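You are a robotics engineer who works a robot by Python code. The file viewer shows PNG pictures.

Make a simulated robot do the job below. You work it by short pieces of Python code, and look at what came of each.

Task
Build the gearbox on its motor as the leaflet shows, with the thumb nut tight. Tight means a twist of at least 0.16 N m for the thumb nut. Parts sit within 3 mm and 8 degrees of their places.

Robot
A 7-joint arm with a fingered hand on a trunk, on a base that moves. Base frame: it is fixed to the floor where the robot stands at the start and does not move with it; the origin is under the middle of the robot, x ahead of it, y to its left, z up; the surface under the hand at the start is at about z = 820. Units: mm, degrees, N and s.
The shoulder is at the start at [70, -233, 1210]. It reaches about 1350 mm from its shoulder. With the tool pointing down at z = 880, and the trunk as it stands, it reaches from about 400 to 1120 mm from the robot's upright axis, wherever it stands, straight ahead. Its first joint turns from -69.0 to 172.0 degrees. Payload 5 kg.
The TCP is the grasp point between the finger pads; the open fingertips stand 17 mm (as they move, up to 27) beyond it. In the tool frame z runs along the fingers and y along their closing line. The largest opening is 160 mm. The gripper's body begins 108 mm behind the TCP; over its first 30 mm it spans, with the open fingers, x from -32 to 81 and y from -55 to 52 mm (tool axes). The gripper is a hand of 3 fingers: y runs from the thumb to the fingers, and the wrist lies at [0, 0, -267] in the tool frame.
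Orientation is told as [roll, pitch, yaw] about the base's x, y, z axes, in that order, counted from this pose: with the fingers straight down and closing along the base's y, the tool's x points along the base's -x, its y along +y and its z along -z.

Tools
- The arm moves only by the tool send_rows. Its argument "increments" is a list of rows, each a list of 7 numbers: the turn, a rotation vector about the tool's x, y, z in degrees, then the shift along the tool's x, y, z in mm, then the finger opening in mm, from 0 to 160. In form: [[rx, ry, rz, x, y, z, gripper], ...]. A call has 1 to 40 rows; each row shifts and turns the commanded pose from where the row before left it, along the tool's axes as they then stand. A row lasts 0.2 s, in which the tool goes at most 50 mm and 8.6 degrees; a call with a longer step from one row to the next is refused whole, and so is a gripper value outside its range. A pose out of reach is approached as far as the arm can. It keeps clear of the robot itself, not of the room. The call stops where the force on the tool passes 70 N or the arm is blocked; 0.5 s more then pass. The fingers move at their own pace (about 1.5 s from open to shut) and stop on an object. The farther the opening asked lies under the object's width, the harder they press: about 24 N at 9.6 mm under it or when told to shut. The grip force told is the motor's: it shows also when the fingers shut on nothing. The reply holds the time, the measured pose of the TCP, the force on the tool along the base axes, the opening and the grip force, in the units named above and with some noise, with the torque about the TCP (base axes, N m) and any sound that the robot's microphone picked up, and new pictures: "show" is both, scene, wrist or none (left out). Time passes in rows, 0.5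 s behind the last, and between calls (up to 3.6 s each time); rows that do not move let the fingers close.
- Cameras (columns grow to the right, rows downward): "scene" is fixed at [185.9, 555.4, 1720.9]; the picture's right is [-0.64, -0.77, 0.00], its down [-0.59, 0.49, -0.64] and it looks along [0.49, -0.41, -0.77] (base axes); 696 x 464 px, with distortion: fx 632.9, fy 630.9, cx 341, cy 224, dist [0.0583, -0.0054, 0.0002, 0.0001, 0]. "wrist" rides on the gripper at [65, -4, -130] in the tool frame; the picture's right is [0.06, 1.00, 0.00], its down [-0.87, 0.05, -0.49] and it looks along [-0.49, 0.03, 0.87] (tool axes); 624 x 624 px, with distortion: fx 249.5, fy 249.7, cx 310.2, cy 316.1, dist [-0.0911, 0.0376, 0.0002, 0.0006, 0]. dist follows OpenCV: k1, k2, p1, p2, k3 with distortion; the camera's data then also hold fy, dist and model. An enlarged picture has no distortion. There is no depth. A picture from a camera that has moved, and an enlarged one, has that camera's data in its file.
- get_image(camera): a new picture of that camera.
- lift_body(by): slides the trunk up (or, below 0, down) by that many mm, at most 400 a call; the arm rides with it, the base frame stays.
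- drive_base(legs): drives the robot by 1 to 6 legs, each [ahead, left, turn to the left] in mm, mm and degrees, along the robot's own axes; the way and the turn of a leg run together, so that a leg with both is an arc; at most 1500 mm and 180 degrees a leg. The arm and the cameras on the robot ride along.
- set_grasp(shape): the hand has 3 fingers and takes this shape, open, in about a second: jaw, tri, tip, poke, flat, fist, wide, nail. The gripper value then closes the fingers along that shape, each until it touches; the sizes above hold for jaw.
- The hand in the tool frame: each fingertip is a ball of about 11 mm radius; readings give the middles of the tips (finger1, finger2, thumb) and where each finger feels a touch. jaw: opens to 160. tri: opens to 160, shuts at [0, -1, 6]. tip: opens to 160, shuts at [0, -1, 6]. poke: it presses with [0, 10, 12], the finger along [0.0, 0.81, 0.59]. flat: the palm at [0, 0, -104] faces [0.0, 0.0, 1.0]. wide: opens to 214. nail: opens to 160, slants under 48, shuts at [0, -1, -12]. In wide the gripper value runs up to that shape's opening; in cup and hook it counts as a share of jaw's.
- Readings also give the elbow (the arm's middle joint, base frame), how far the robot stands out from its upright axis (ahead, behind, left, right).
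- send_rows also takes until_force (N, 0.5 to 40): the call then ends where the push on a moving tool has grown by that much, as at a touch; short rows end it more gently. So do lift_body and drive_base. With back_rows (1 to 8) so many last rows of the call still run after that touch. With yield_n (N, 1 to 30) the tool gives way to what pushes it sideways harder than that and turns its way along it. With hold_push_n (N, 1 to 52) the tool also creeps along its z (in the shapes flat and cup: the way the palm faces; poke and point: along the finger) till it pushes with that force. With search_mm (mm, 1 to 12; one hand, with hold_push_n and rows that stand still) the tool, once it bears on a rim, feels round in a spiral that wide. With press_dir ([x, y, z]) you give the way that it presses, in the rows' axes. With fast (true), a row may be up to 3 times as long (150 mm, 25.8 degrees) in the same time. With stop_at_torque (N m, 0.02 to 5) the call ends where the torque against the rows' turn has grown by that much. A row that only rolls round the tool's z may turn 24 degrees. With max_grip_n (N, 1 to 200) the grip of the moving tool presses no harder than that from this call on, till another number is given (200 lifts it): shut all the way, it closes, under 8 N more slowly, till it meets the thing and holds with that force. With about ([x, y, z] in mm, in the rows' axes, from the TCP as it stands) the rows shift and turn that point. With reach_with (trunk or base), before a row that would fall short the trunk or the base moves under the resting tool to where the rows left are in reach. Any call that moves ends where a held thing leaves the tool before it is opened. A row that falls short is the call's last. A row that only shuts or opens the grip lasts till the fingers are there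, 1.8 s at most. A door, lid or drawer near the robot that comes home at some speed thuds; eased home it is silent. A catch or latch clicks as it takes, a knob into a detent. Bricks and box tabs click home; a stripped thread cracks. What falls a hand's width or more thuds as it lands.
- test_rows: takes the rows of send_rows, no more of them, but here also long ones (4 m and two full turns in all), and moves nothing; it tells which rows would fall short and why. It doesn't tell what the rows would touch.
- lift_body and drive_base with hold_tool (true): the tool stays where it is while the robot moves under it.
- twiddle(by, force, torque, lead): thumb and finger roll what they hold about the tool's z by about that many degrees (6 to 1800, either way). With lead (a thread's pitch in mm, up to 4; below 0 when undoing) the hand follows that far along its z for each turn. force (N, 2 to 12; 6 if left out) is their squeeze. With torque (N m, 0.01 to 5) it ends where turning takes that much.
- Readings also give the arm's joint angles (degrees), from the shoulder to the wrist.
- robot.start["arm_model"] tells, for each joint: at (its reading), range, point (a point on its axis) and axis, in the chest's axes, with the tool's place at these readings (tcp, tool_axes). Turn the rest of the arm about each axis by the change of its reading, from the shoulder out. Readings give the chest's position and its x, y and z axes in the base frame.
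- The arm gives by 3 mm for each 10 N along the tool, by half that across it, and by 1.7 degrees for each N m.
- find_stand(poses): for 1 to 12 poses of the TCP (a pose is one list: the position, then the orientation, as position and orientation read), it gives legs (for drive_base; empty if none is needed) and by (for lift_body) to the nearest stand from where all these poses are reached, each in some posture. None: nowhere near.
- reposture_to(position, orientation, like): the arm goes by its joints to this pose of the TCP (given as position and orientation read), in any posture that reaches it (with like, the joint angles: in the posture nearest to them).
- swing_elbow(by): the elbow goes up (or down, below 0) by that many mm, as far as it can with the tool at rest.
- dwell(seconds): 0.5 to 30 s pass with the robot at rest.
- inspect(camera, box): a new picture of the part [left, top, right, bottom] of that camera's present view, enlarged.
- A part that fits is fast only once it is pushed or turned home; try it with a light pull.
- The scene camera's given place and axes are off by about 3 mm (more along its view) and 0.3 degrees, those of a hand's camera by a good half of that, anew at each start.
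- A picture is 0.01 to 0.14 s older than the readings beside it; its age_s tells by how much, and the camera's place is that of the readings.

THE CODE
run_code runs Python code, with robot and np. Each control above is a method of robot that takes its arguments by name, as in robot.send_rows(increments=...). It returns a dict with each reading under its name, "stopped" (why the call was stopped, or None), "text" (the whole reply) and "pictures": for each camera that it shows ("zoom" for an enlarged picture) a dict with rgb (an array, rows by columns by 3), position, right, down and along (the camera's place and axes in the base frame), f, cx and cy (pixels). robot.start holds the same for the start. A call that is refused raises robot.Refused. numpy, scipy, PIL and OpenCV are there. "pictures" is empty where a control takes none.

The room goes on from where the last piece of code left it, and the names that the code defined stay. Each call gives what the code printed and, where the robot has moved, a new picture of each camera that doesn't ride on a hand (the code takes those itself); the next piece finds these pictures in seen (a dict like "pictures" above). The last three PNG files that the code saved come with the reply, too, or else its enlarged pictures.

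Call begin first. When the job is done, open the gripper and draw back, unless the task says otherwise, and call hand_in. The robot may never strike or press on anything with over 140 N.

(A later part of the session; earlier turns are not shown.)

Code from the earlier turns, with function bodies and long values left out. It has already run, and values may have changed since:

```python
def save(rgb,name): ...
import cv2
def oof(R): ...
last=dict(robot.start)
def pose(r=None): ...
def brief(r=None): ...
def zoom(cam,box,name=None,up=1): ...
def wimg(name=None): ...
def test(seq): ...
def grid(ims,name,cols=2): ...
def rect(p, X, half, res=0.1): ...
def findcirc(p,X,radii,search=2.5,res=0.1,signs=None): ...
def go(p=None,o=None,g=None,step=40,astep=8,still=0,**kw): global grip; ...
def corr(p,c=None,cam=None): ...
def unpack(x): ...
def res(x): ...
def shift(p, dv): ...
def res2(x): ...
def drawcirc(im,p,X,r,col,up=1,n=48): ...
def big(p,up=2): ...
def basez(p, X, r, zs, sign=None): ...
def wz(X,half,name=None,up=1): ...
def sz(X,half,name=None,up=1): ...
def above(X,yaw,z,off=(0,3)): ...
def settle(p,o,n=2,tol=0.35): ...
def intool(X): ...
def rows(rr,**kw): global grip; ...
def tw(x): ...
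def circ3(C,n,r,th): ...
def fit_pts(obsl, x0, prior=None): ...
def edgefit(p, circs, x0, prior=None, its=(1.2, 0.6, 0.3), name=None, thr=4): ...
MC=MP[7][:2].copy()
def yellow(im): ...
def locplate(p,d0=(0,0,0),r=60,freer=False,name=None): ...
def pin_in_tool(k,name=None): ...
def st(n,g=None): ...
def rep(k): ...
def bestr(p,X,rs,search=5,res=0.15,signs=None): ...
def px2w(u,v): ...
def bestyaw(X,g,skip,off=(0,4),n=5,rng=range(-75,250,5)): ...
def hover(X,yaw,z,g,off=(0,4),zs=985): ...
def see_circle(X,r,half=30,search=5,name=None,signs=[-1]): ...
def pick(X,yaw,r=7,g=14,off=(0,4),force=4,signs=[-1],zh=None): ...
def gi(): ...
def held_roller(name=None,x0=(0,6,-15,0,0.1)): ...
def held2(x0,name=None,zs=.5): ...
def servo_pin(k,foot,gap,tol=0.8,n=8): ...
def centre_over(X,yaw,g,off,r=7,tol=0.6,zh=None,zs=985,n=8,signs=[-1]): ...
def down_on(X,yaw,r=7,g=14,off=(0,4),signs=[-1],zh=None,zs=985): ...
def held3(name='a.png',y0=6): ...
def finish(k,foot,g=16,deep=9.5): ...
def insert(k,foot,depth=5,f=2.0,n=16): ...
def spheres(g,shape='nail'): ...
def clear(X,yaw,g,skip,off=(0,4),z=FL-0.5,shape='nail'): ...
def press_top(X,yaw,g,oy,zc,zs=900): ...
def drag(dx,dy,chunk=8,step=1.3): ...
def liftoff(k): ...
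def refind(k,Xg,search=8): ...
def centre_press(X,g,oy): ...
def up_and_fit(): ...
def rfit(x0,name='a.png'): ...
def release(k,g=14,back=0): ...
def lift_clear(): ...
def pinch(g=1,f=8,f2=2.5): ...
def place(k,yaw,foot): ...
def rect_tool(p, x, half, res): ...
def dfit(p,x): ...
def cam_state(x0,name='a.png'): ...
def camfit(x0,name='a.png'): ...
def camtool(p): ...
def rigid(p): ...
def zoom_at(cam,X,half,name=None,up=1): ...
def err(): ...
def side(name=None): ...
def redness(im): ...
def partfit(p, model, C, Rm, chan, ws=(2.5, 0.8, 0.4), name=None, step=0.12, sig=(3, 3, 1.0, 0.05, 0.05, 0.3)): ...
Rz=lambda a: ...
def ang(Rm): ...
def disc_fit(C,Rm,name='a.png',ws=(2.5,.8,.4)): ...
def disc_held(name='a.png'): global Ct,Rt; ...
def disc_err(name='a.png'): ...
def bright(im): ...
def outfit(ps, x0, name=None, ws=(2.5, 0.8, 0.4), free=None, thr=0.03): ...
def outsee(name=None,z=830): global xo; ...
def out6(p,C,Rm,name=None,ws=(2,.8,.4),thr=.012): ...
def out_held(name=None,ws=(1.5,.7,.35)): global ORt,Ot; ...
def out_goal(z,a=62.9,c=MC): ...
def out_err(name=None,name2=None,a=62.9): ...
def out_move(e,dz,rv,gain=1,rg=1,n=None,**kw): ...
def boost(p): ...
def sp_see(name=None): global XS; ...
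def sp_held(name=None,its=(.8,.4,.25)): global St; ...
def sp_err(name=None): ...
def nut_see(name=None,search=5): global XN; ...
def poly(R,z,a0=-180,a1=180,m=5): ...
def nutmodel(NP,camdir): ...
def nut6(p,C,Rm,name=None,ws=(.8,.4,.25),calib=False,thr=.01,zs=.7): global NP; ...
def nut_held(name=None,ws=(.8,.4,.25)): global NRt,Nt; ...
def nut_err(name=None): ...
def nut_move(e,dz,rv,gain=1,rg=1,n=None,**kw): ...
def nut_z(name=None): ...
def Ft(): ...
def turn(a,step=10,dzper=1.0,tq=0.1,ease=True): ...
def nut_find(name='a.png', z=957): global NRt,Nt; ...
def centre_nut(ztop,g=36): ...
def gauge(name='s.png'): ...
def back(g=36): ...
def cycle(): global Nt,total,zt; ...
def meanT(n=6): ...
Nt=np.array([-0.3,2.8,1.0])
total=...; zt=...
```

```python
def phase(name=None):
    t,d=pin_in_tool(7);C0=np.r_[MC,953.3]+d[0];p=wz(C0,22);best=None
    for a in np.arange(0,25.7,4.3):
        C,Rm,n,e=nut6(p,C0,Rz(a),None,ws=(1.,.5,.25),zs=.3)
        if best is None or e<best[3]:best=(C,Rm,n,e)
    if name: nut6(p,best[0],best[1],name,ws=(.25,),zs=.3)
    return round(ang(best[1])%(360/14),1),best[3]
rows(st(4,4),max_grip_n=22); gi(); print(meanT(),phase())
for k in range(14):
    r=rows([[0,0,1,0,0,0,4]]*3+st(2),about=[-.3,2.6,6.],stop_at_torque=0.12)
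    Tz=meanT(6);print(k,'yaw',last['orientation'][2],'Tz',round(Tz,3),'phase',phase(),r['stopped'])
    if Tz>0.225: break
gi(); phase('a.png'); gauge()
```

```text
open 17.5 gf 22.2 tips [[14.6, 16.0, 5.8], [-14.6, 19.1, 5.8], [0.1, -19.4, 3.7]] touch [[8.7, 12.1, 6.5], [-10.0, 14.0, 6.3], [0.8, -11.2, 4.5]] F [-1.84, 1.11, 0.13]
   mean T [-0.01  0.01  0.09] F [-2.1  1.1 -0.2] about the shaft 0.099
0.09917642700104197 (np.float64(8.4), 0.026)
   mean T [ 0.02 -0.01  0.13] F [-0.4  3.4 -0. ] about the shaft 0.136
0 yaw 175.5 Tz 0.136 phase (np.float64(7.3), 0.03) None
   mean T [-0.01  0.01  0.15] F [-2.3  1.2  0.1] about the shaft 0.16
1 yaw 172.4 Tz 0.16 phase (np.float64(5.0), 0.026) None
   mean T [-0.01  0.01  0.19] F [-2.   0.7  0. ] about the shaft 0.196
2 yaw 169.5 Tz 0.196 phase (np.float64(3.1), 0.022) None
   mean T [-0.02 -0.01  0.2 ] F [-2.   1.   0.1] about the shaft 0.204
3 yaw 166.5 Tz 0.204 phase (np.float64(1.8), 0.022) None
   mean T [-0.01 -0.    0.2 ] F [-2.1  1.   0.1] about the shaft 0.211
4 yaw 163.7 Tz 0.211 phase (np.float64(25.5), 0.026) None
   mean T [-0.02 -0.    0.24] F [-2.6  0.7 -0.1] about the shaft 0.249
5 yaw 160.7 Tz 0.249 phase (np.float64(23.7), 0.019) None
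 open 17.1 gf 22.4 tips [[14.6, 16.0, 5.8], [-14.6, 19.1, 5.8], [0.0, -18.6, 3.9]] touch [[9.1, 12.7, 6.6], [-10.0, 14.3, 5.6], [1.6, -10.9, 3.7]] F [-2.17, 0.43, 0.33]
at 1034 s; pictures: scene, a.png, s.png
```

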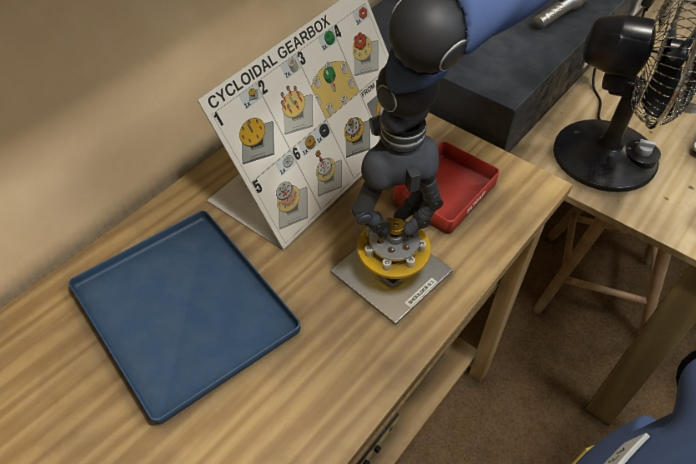

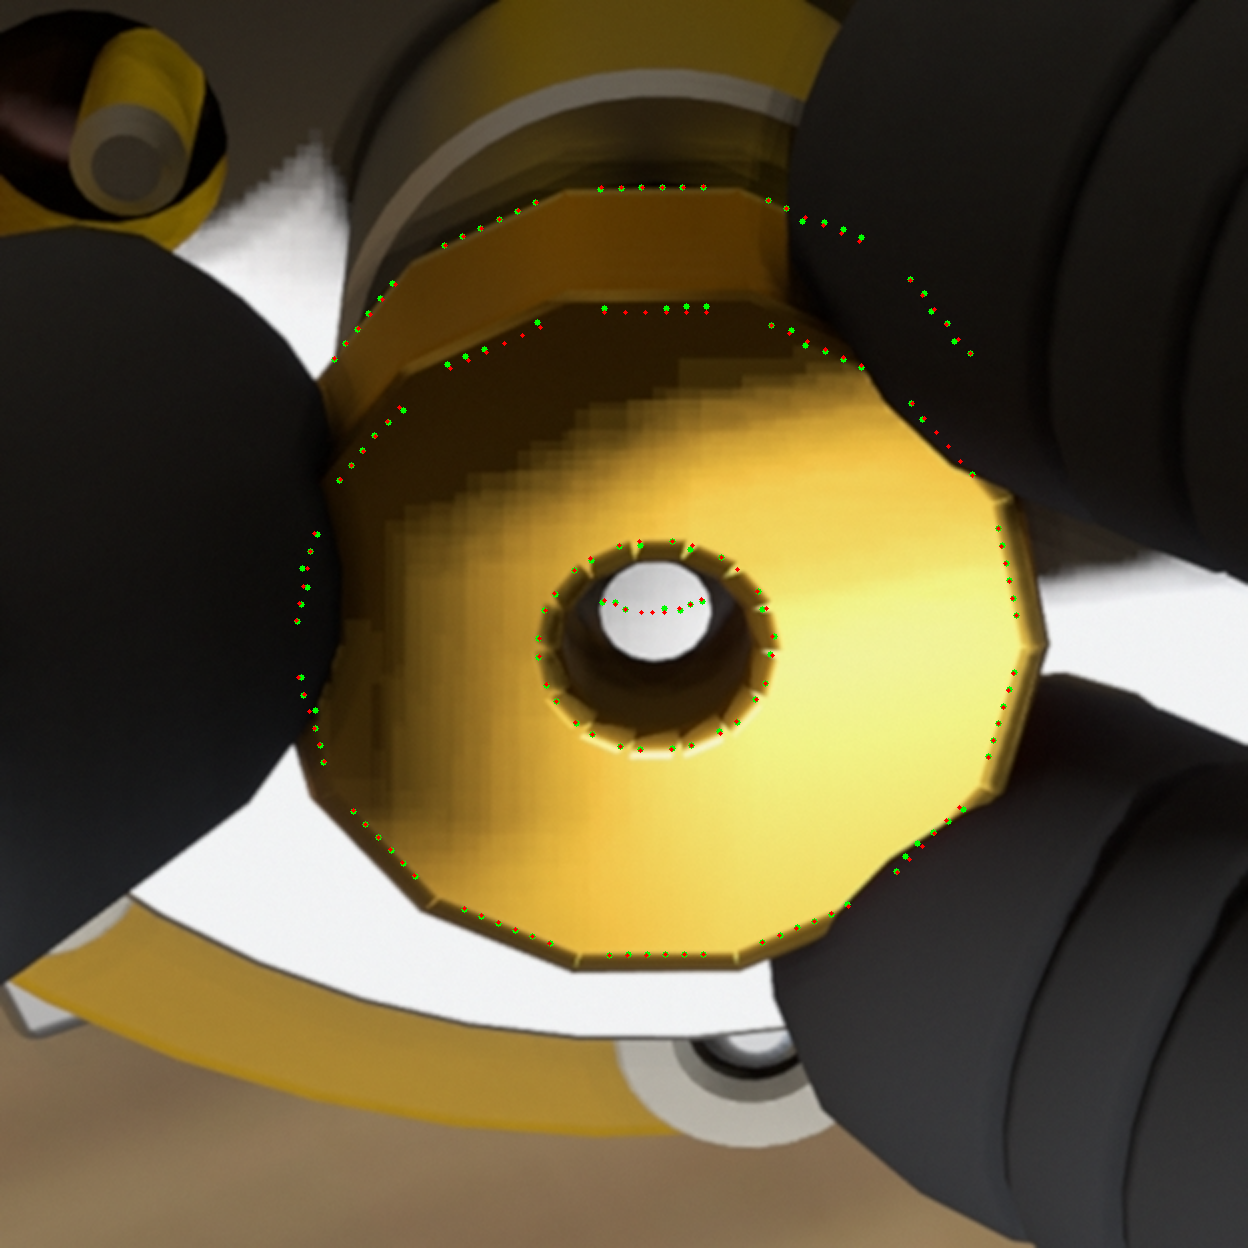

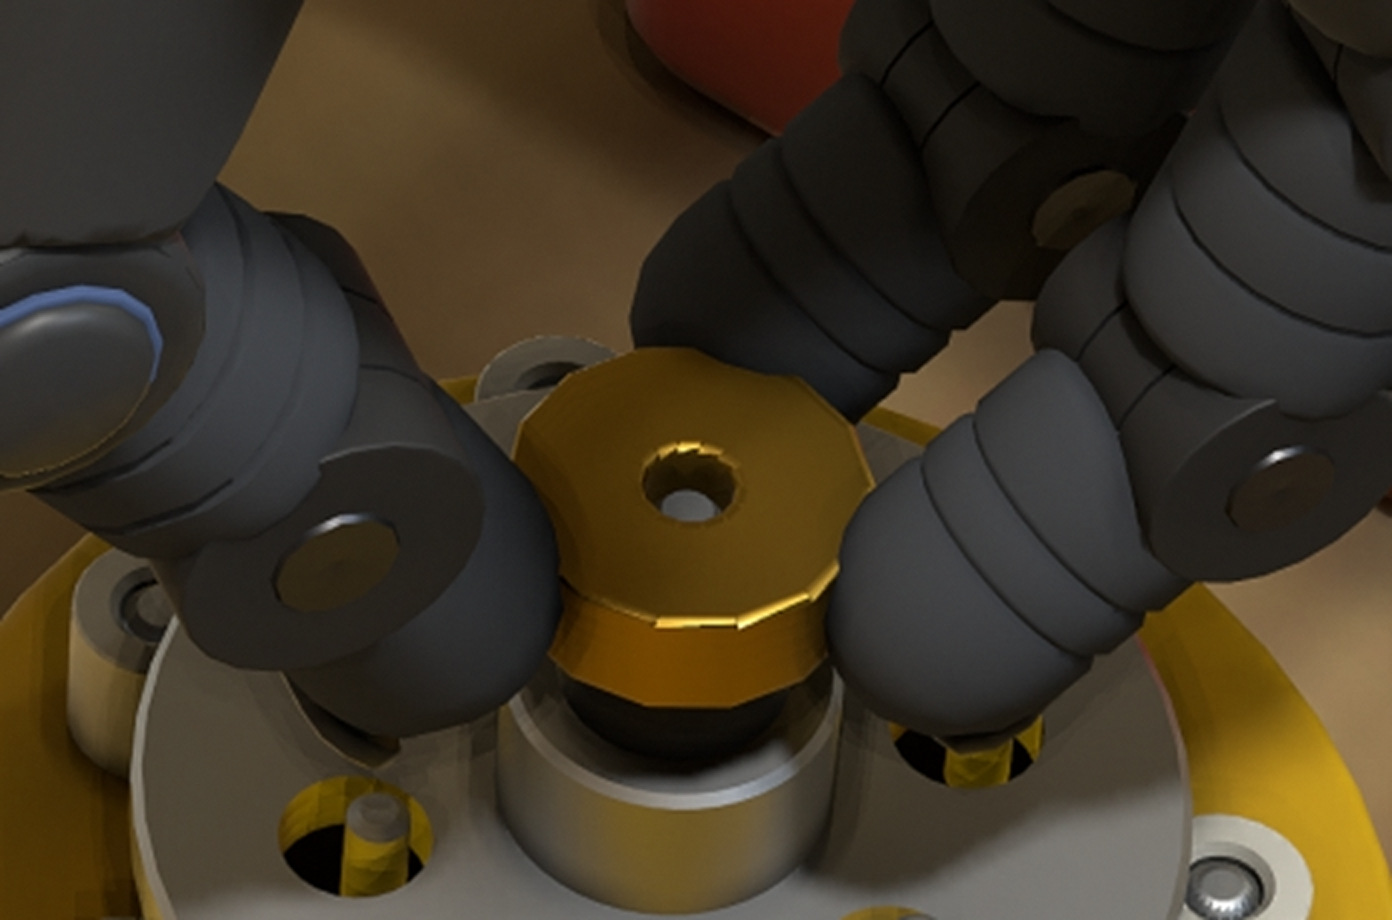

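```python
Ta=meanT(14)
if Ta<0.235:
    rows([[0,0,1,0,0,0,4]]*2+st(2),about=[-.3,2.6,6.],stop_at_torque=0.1);Ta=meanT(14)
print('phase held',phase())
rows(st(6,40)); gi(); Tb=meanT(14); print('net torque',round(Ta-Tb,3),'phase free',phase())
rows([[0,0,0,0,0,-5,40]]*4+[[0,0,0,0,0,-10,40]]*3+st(2),until_force=5); brief()
gauge(); wz(np.r_[MC,925],68,'a.png',2)
```

```text
mean T [-0.03  0.01  0.24] F [-2.3  0.3  0. ] about the shaft 0.244
phase held (np.float64(23.3), 0.018)
 open 39.9 gf 0.0 tips [[15.1, 30.8, 5.7], [-15.2, 31.2, 6.4], [0.1, -32.3, 4.8]] touch None F [-0.5, 0.07, -0.25]
   mean T [-0.    0.   -0.01] F [-0.1  0.2 -0.1] about the shaft -0.006
net torque 0.25 phase free (np.float64(23.7), 0.015)
t 1047.1 pos [617.6, 86.4, 1002.2] ori [0.1, -0.3, 160.3] F [-0.5, -1.4, -0.2] T [0.01, -0.03, 0.0] open 39.9 gf 0.2 stop None
at 1047 s; pictures: scene, s.png, a.png
```

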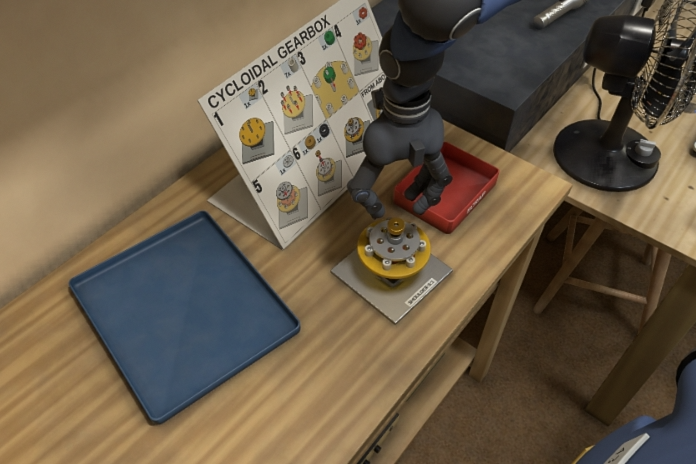

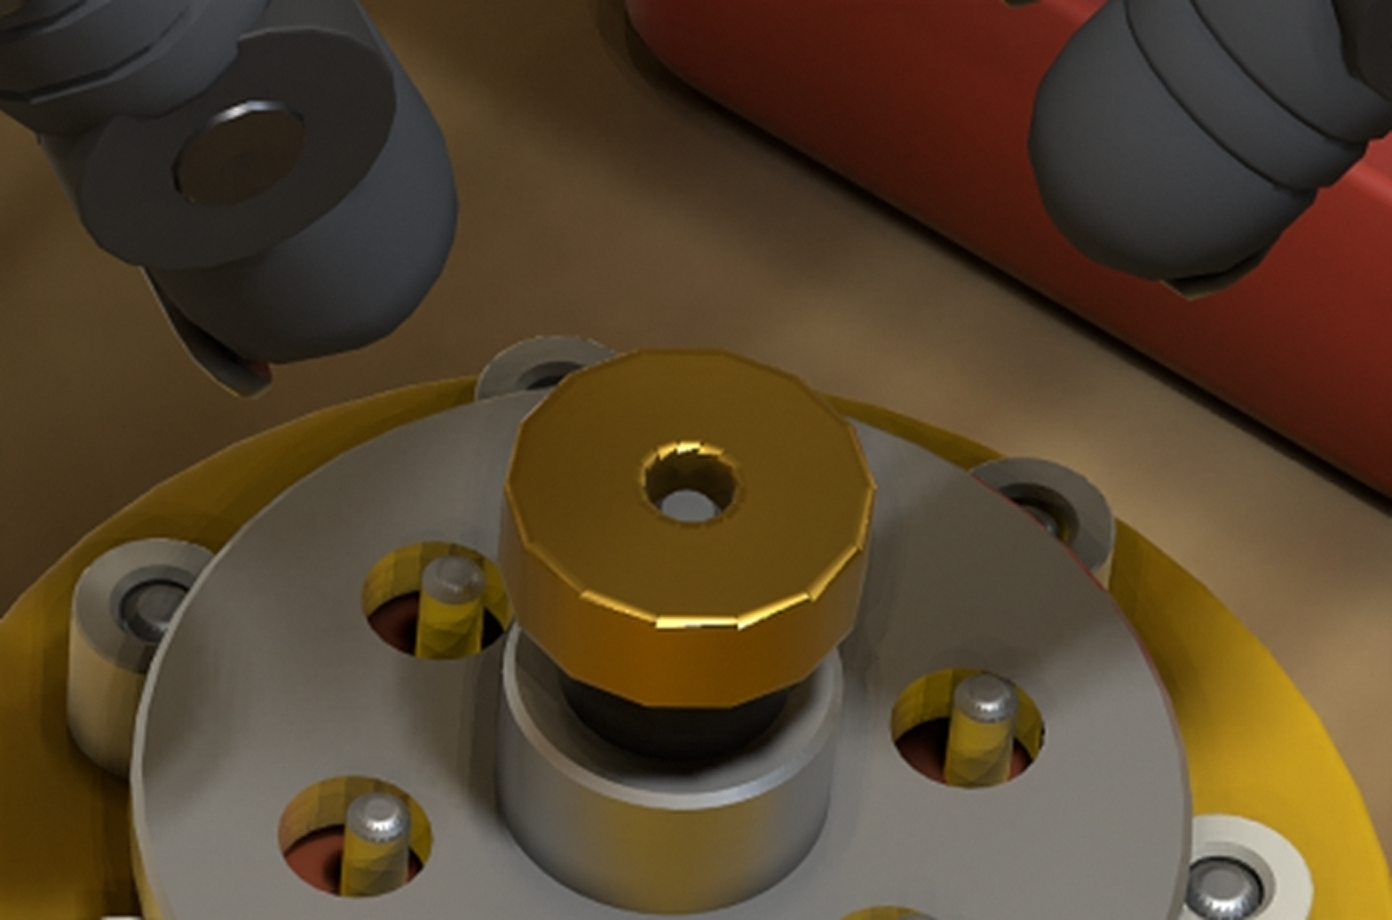

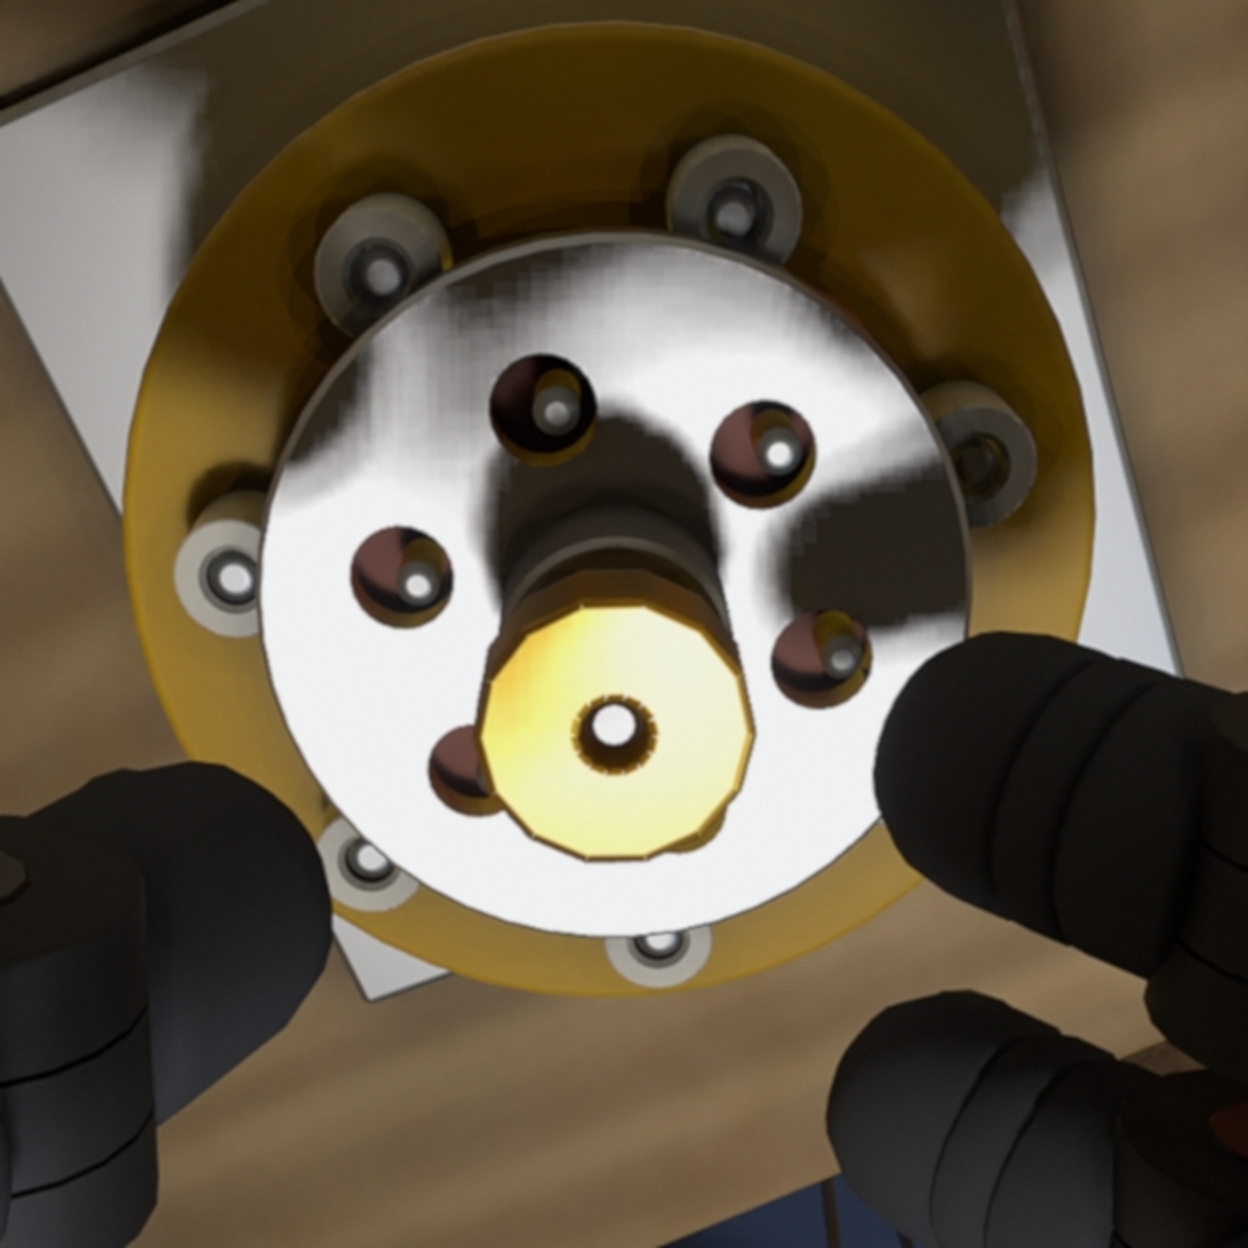

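```python
P,R=pose(); go([P[0],P[1],1040],None,step=12,still=1)
go([690,420,1040],[0,0,160],step=14,still=1)
rows(st(8,120)); brief()
sz(np.r_[MC,915],85,'s.png',2)
r=robot.inspect(camera='scene',box=[300,70,420,170]); save(cv2.resize(np.asarray(r['pictures']['zoom']['rgb']),None,fx=2,fy=2,interpolation=cv2.INTER_CUBIC),'leaf.png')
wz(np.r_[MC,925],55,'a.png',2)
```

```text
t 1057.0 pos [691.0, 421.3, 1037.3] ori [0.2, 0.0, 159.8] F [-0.5, -0.3, 0.3] T [0.01, 0.03, -0.02] open 117.7 gf 0.1 stop None
Traceback (most recent call last):
  File "code175", line 6, in <module>
    wz(np.r_[MC,925],55,'a.png',2)
    ~~^^^^^^^^^^^^^^^^^^^^^^^^^^^^
  File "code24", line 3, in wz
    def wz(X,half,name=None,up=1): return corr(zoom_at('wrist',X,half,name,up))
                                               ~~~~~~~^^^^^^^^^^^^^^^^^^^^^^^^
  File "code103", line 11, in zoom_at
    p=dict(zoom(cam,[max(0,u-h),max(0,v-h),min(w,u+h),min(hh,v+h)],name,up));p['cam']=cam;p['tool']=pose();p['tips']=last.get('fingertips')
           ~~~~^^^^^^^^^^^^^^^^^^^^^^^^^^^^^^^^^^^^^^^^^^^^^^^^^^^^^^^^^^^^
  File "code4", line 3, in zoom
    p=robot.inspect(camera=cam,box=[int(b) for b in box])['pictures']['zoom']
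      ~~~~~~~~~~~~~^^^^^^^^^^^^^^^^^^^^^^^^^^^^^^^^^^^^^^
Refused: 648 is not a number from 0 to 624
at 1057 s; pictures: scene, s.png, leaf.png
```

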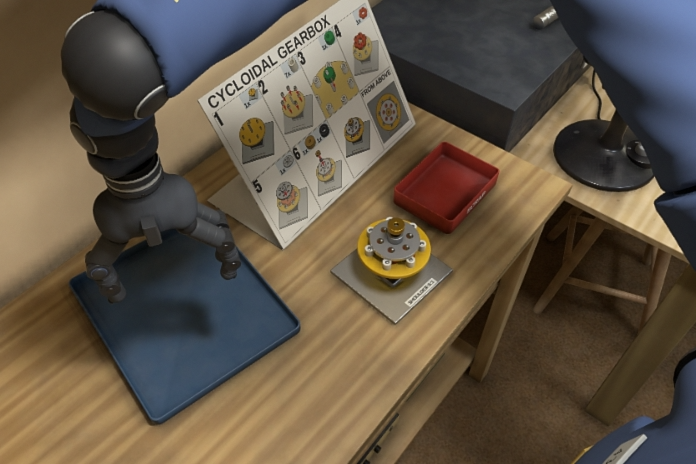

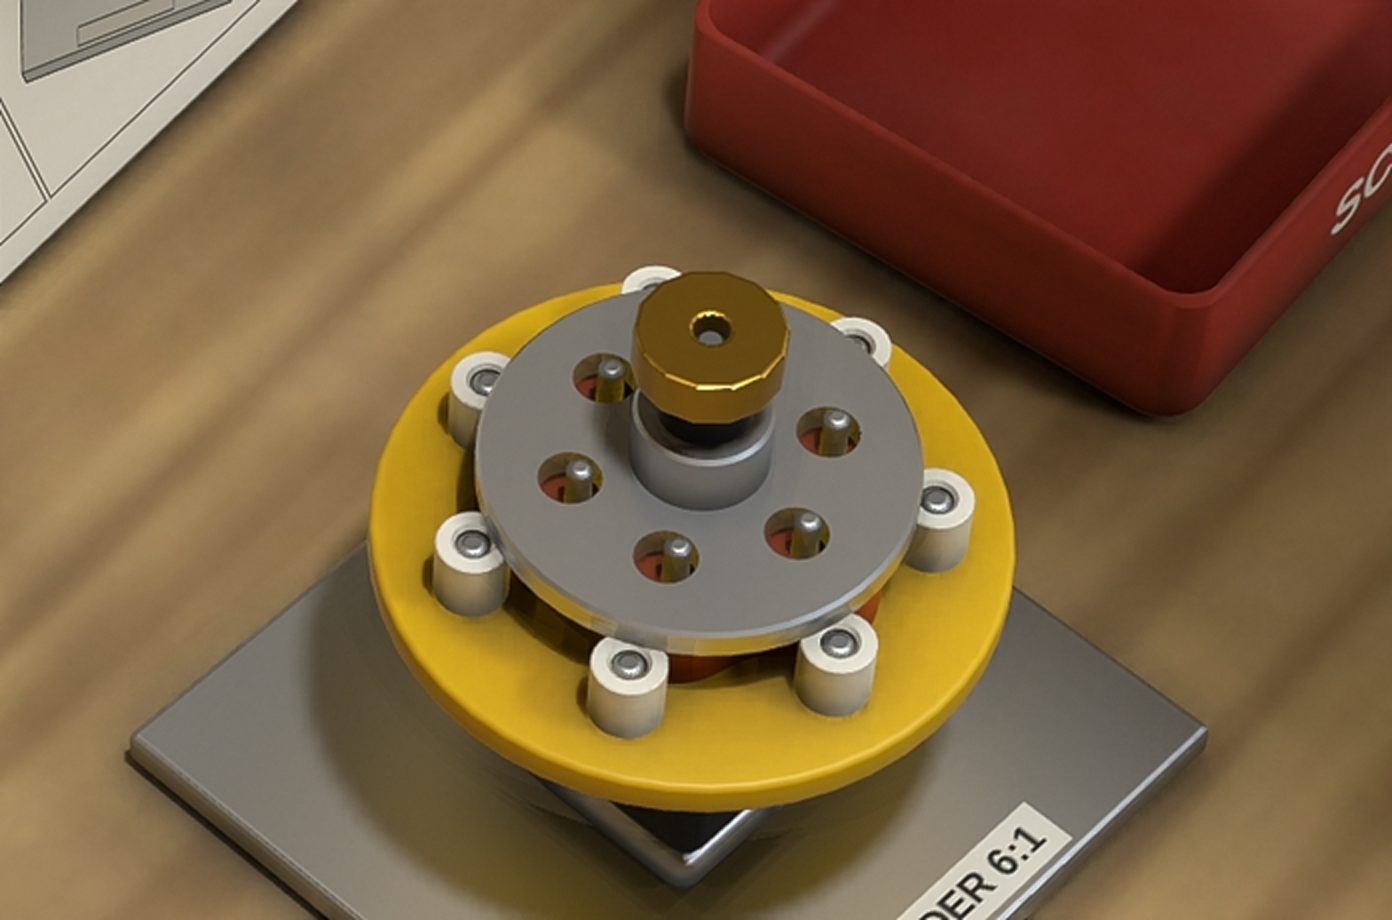

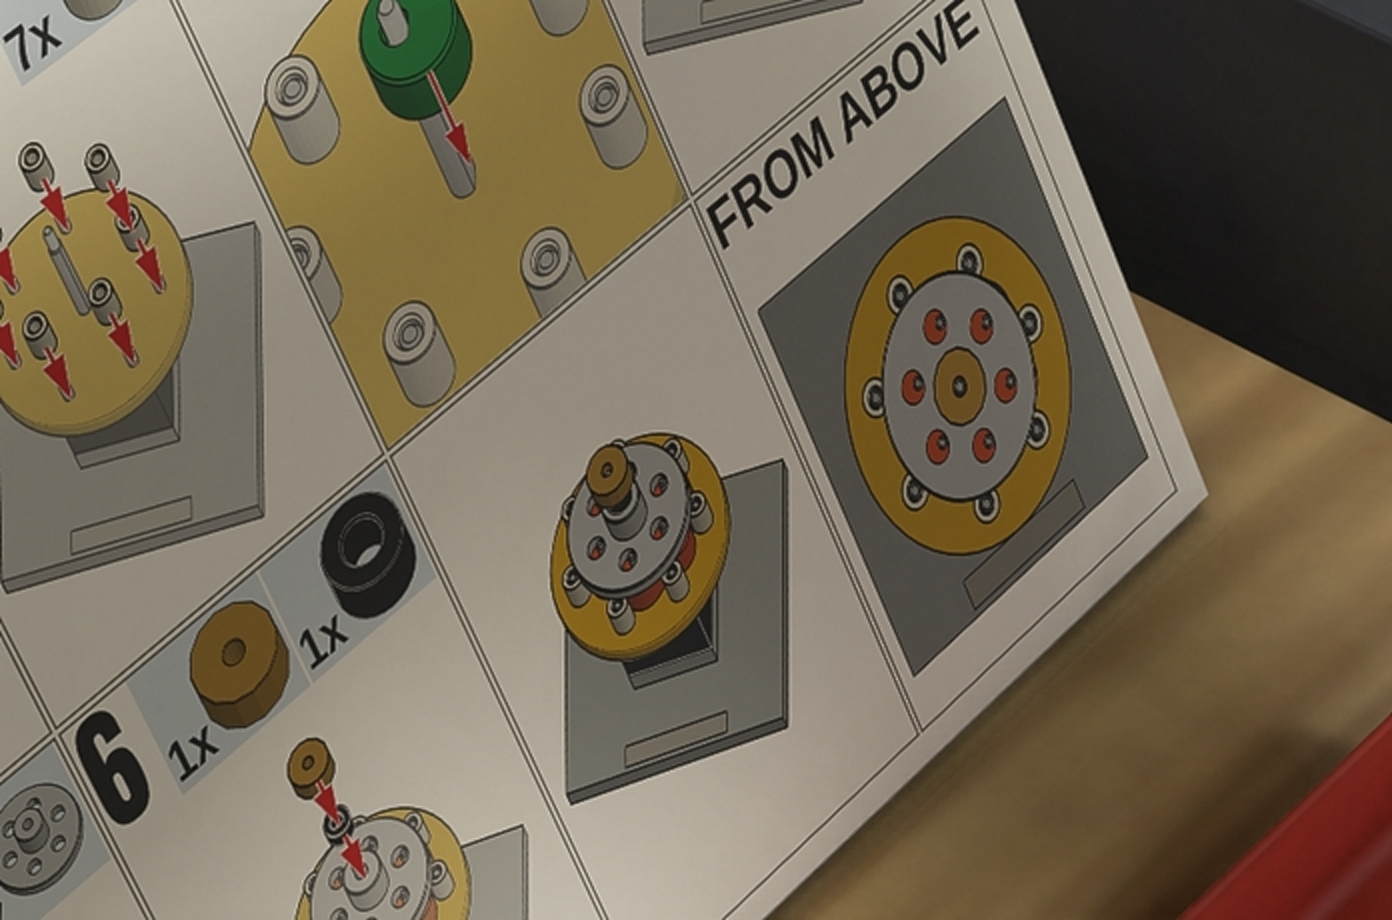

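Request:
hand_in()

```text
Handed in.
```

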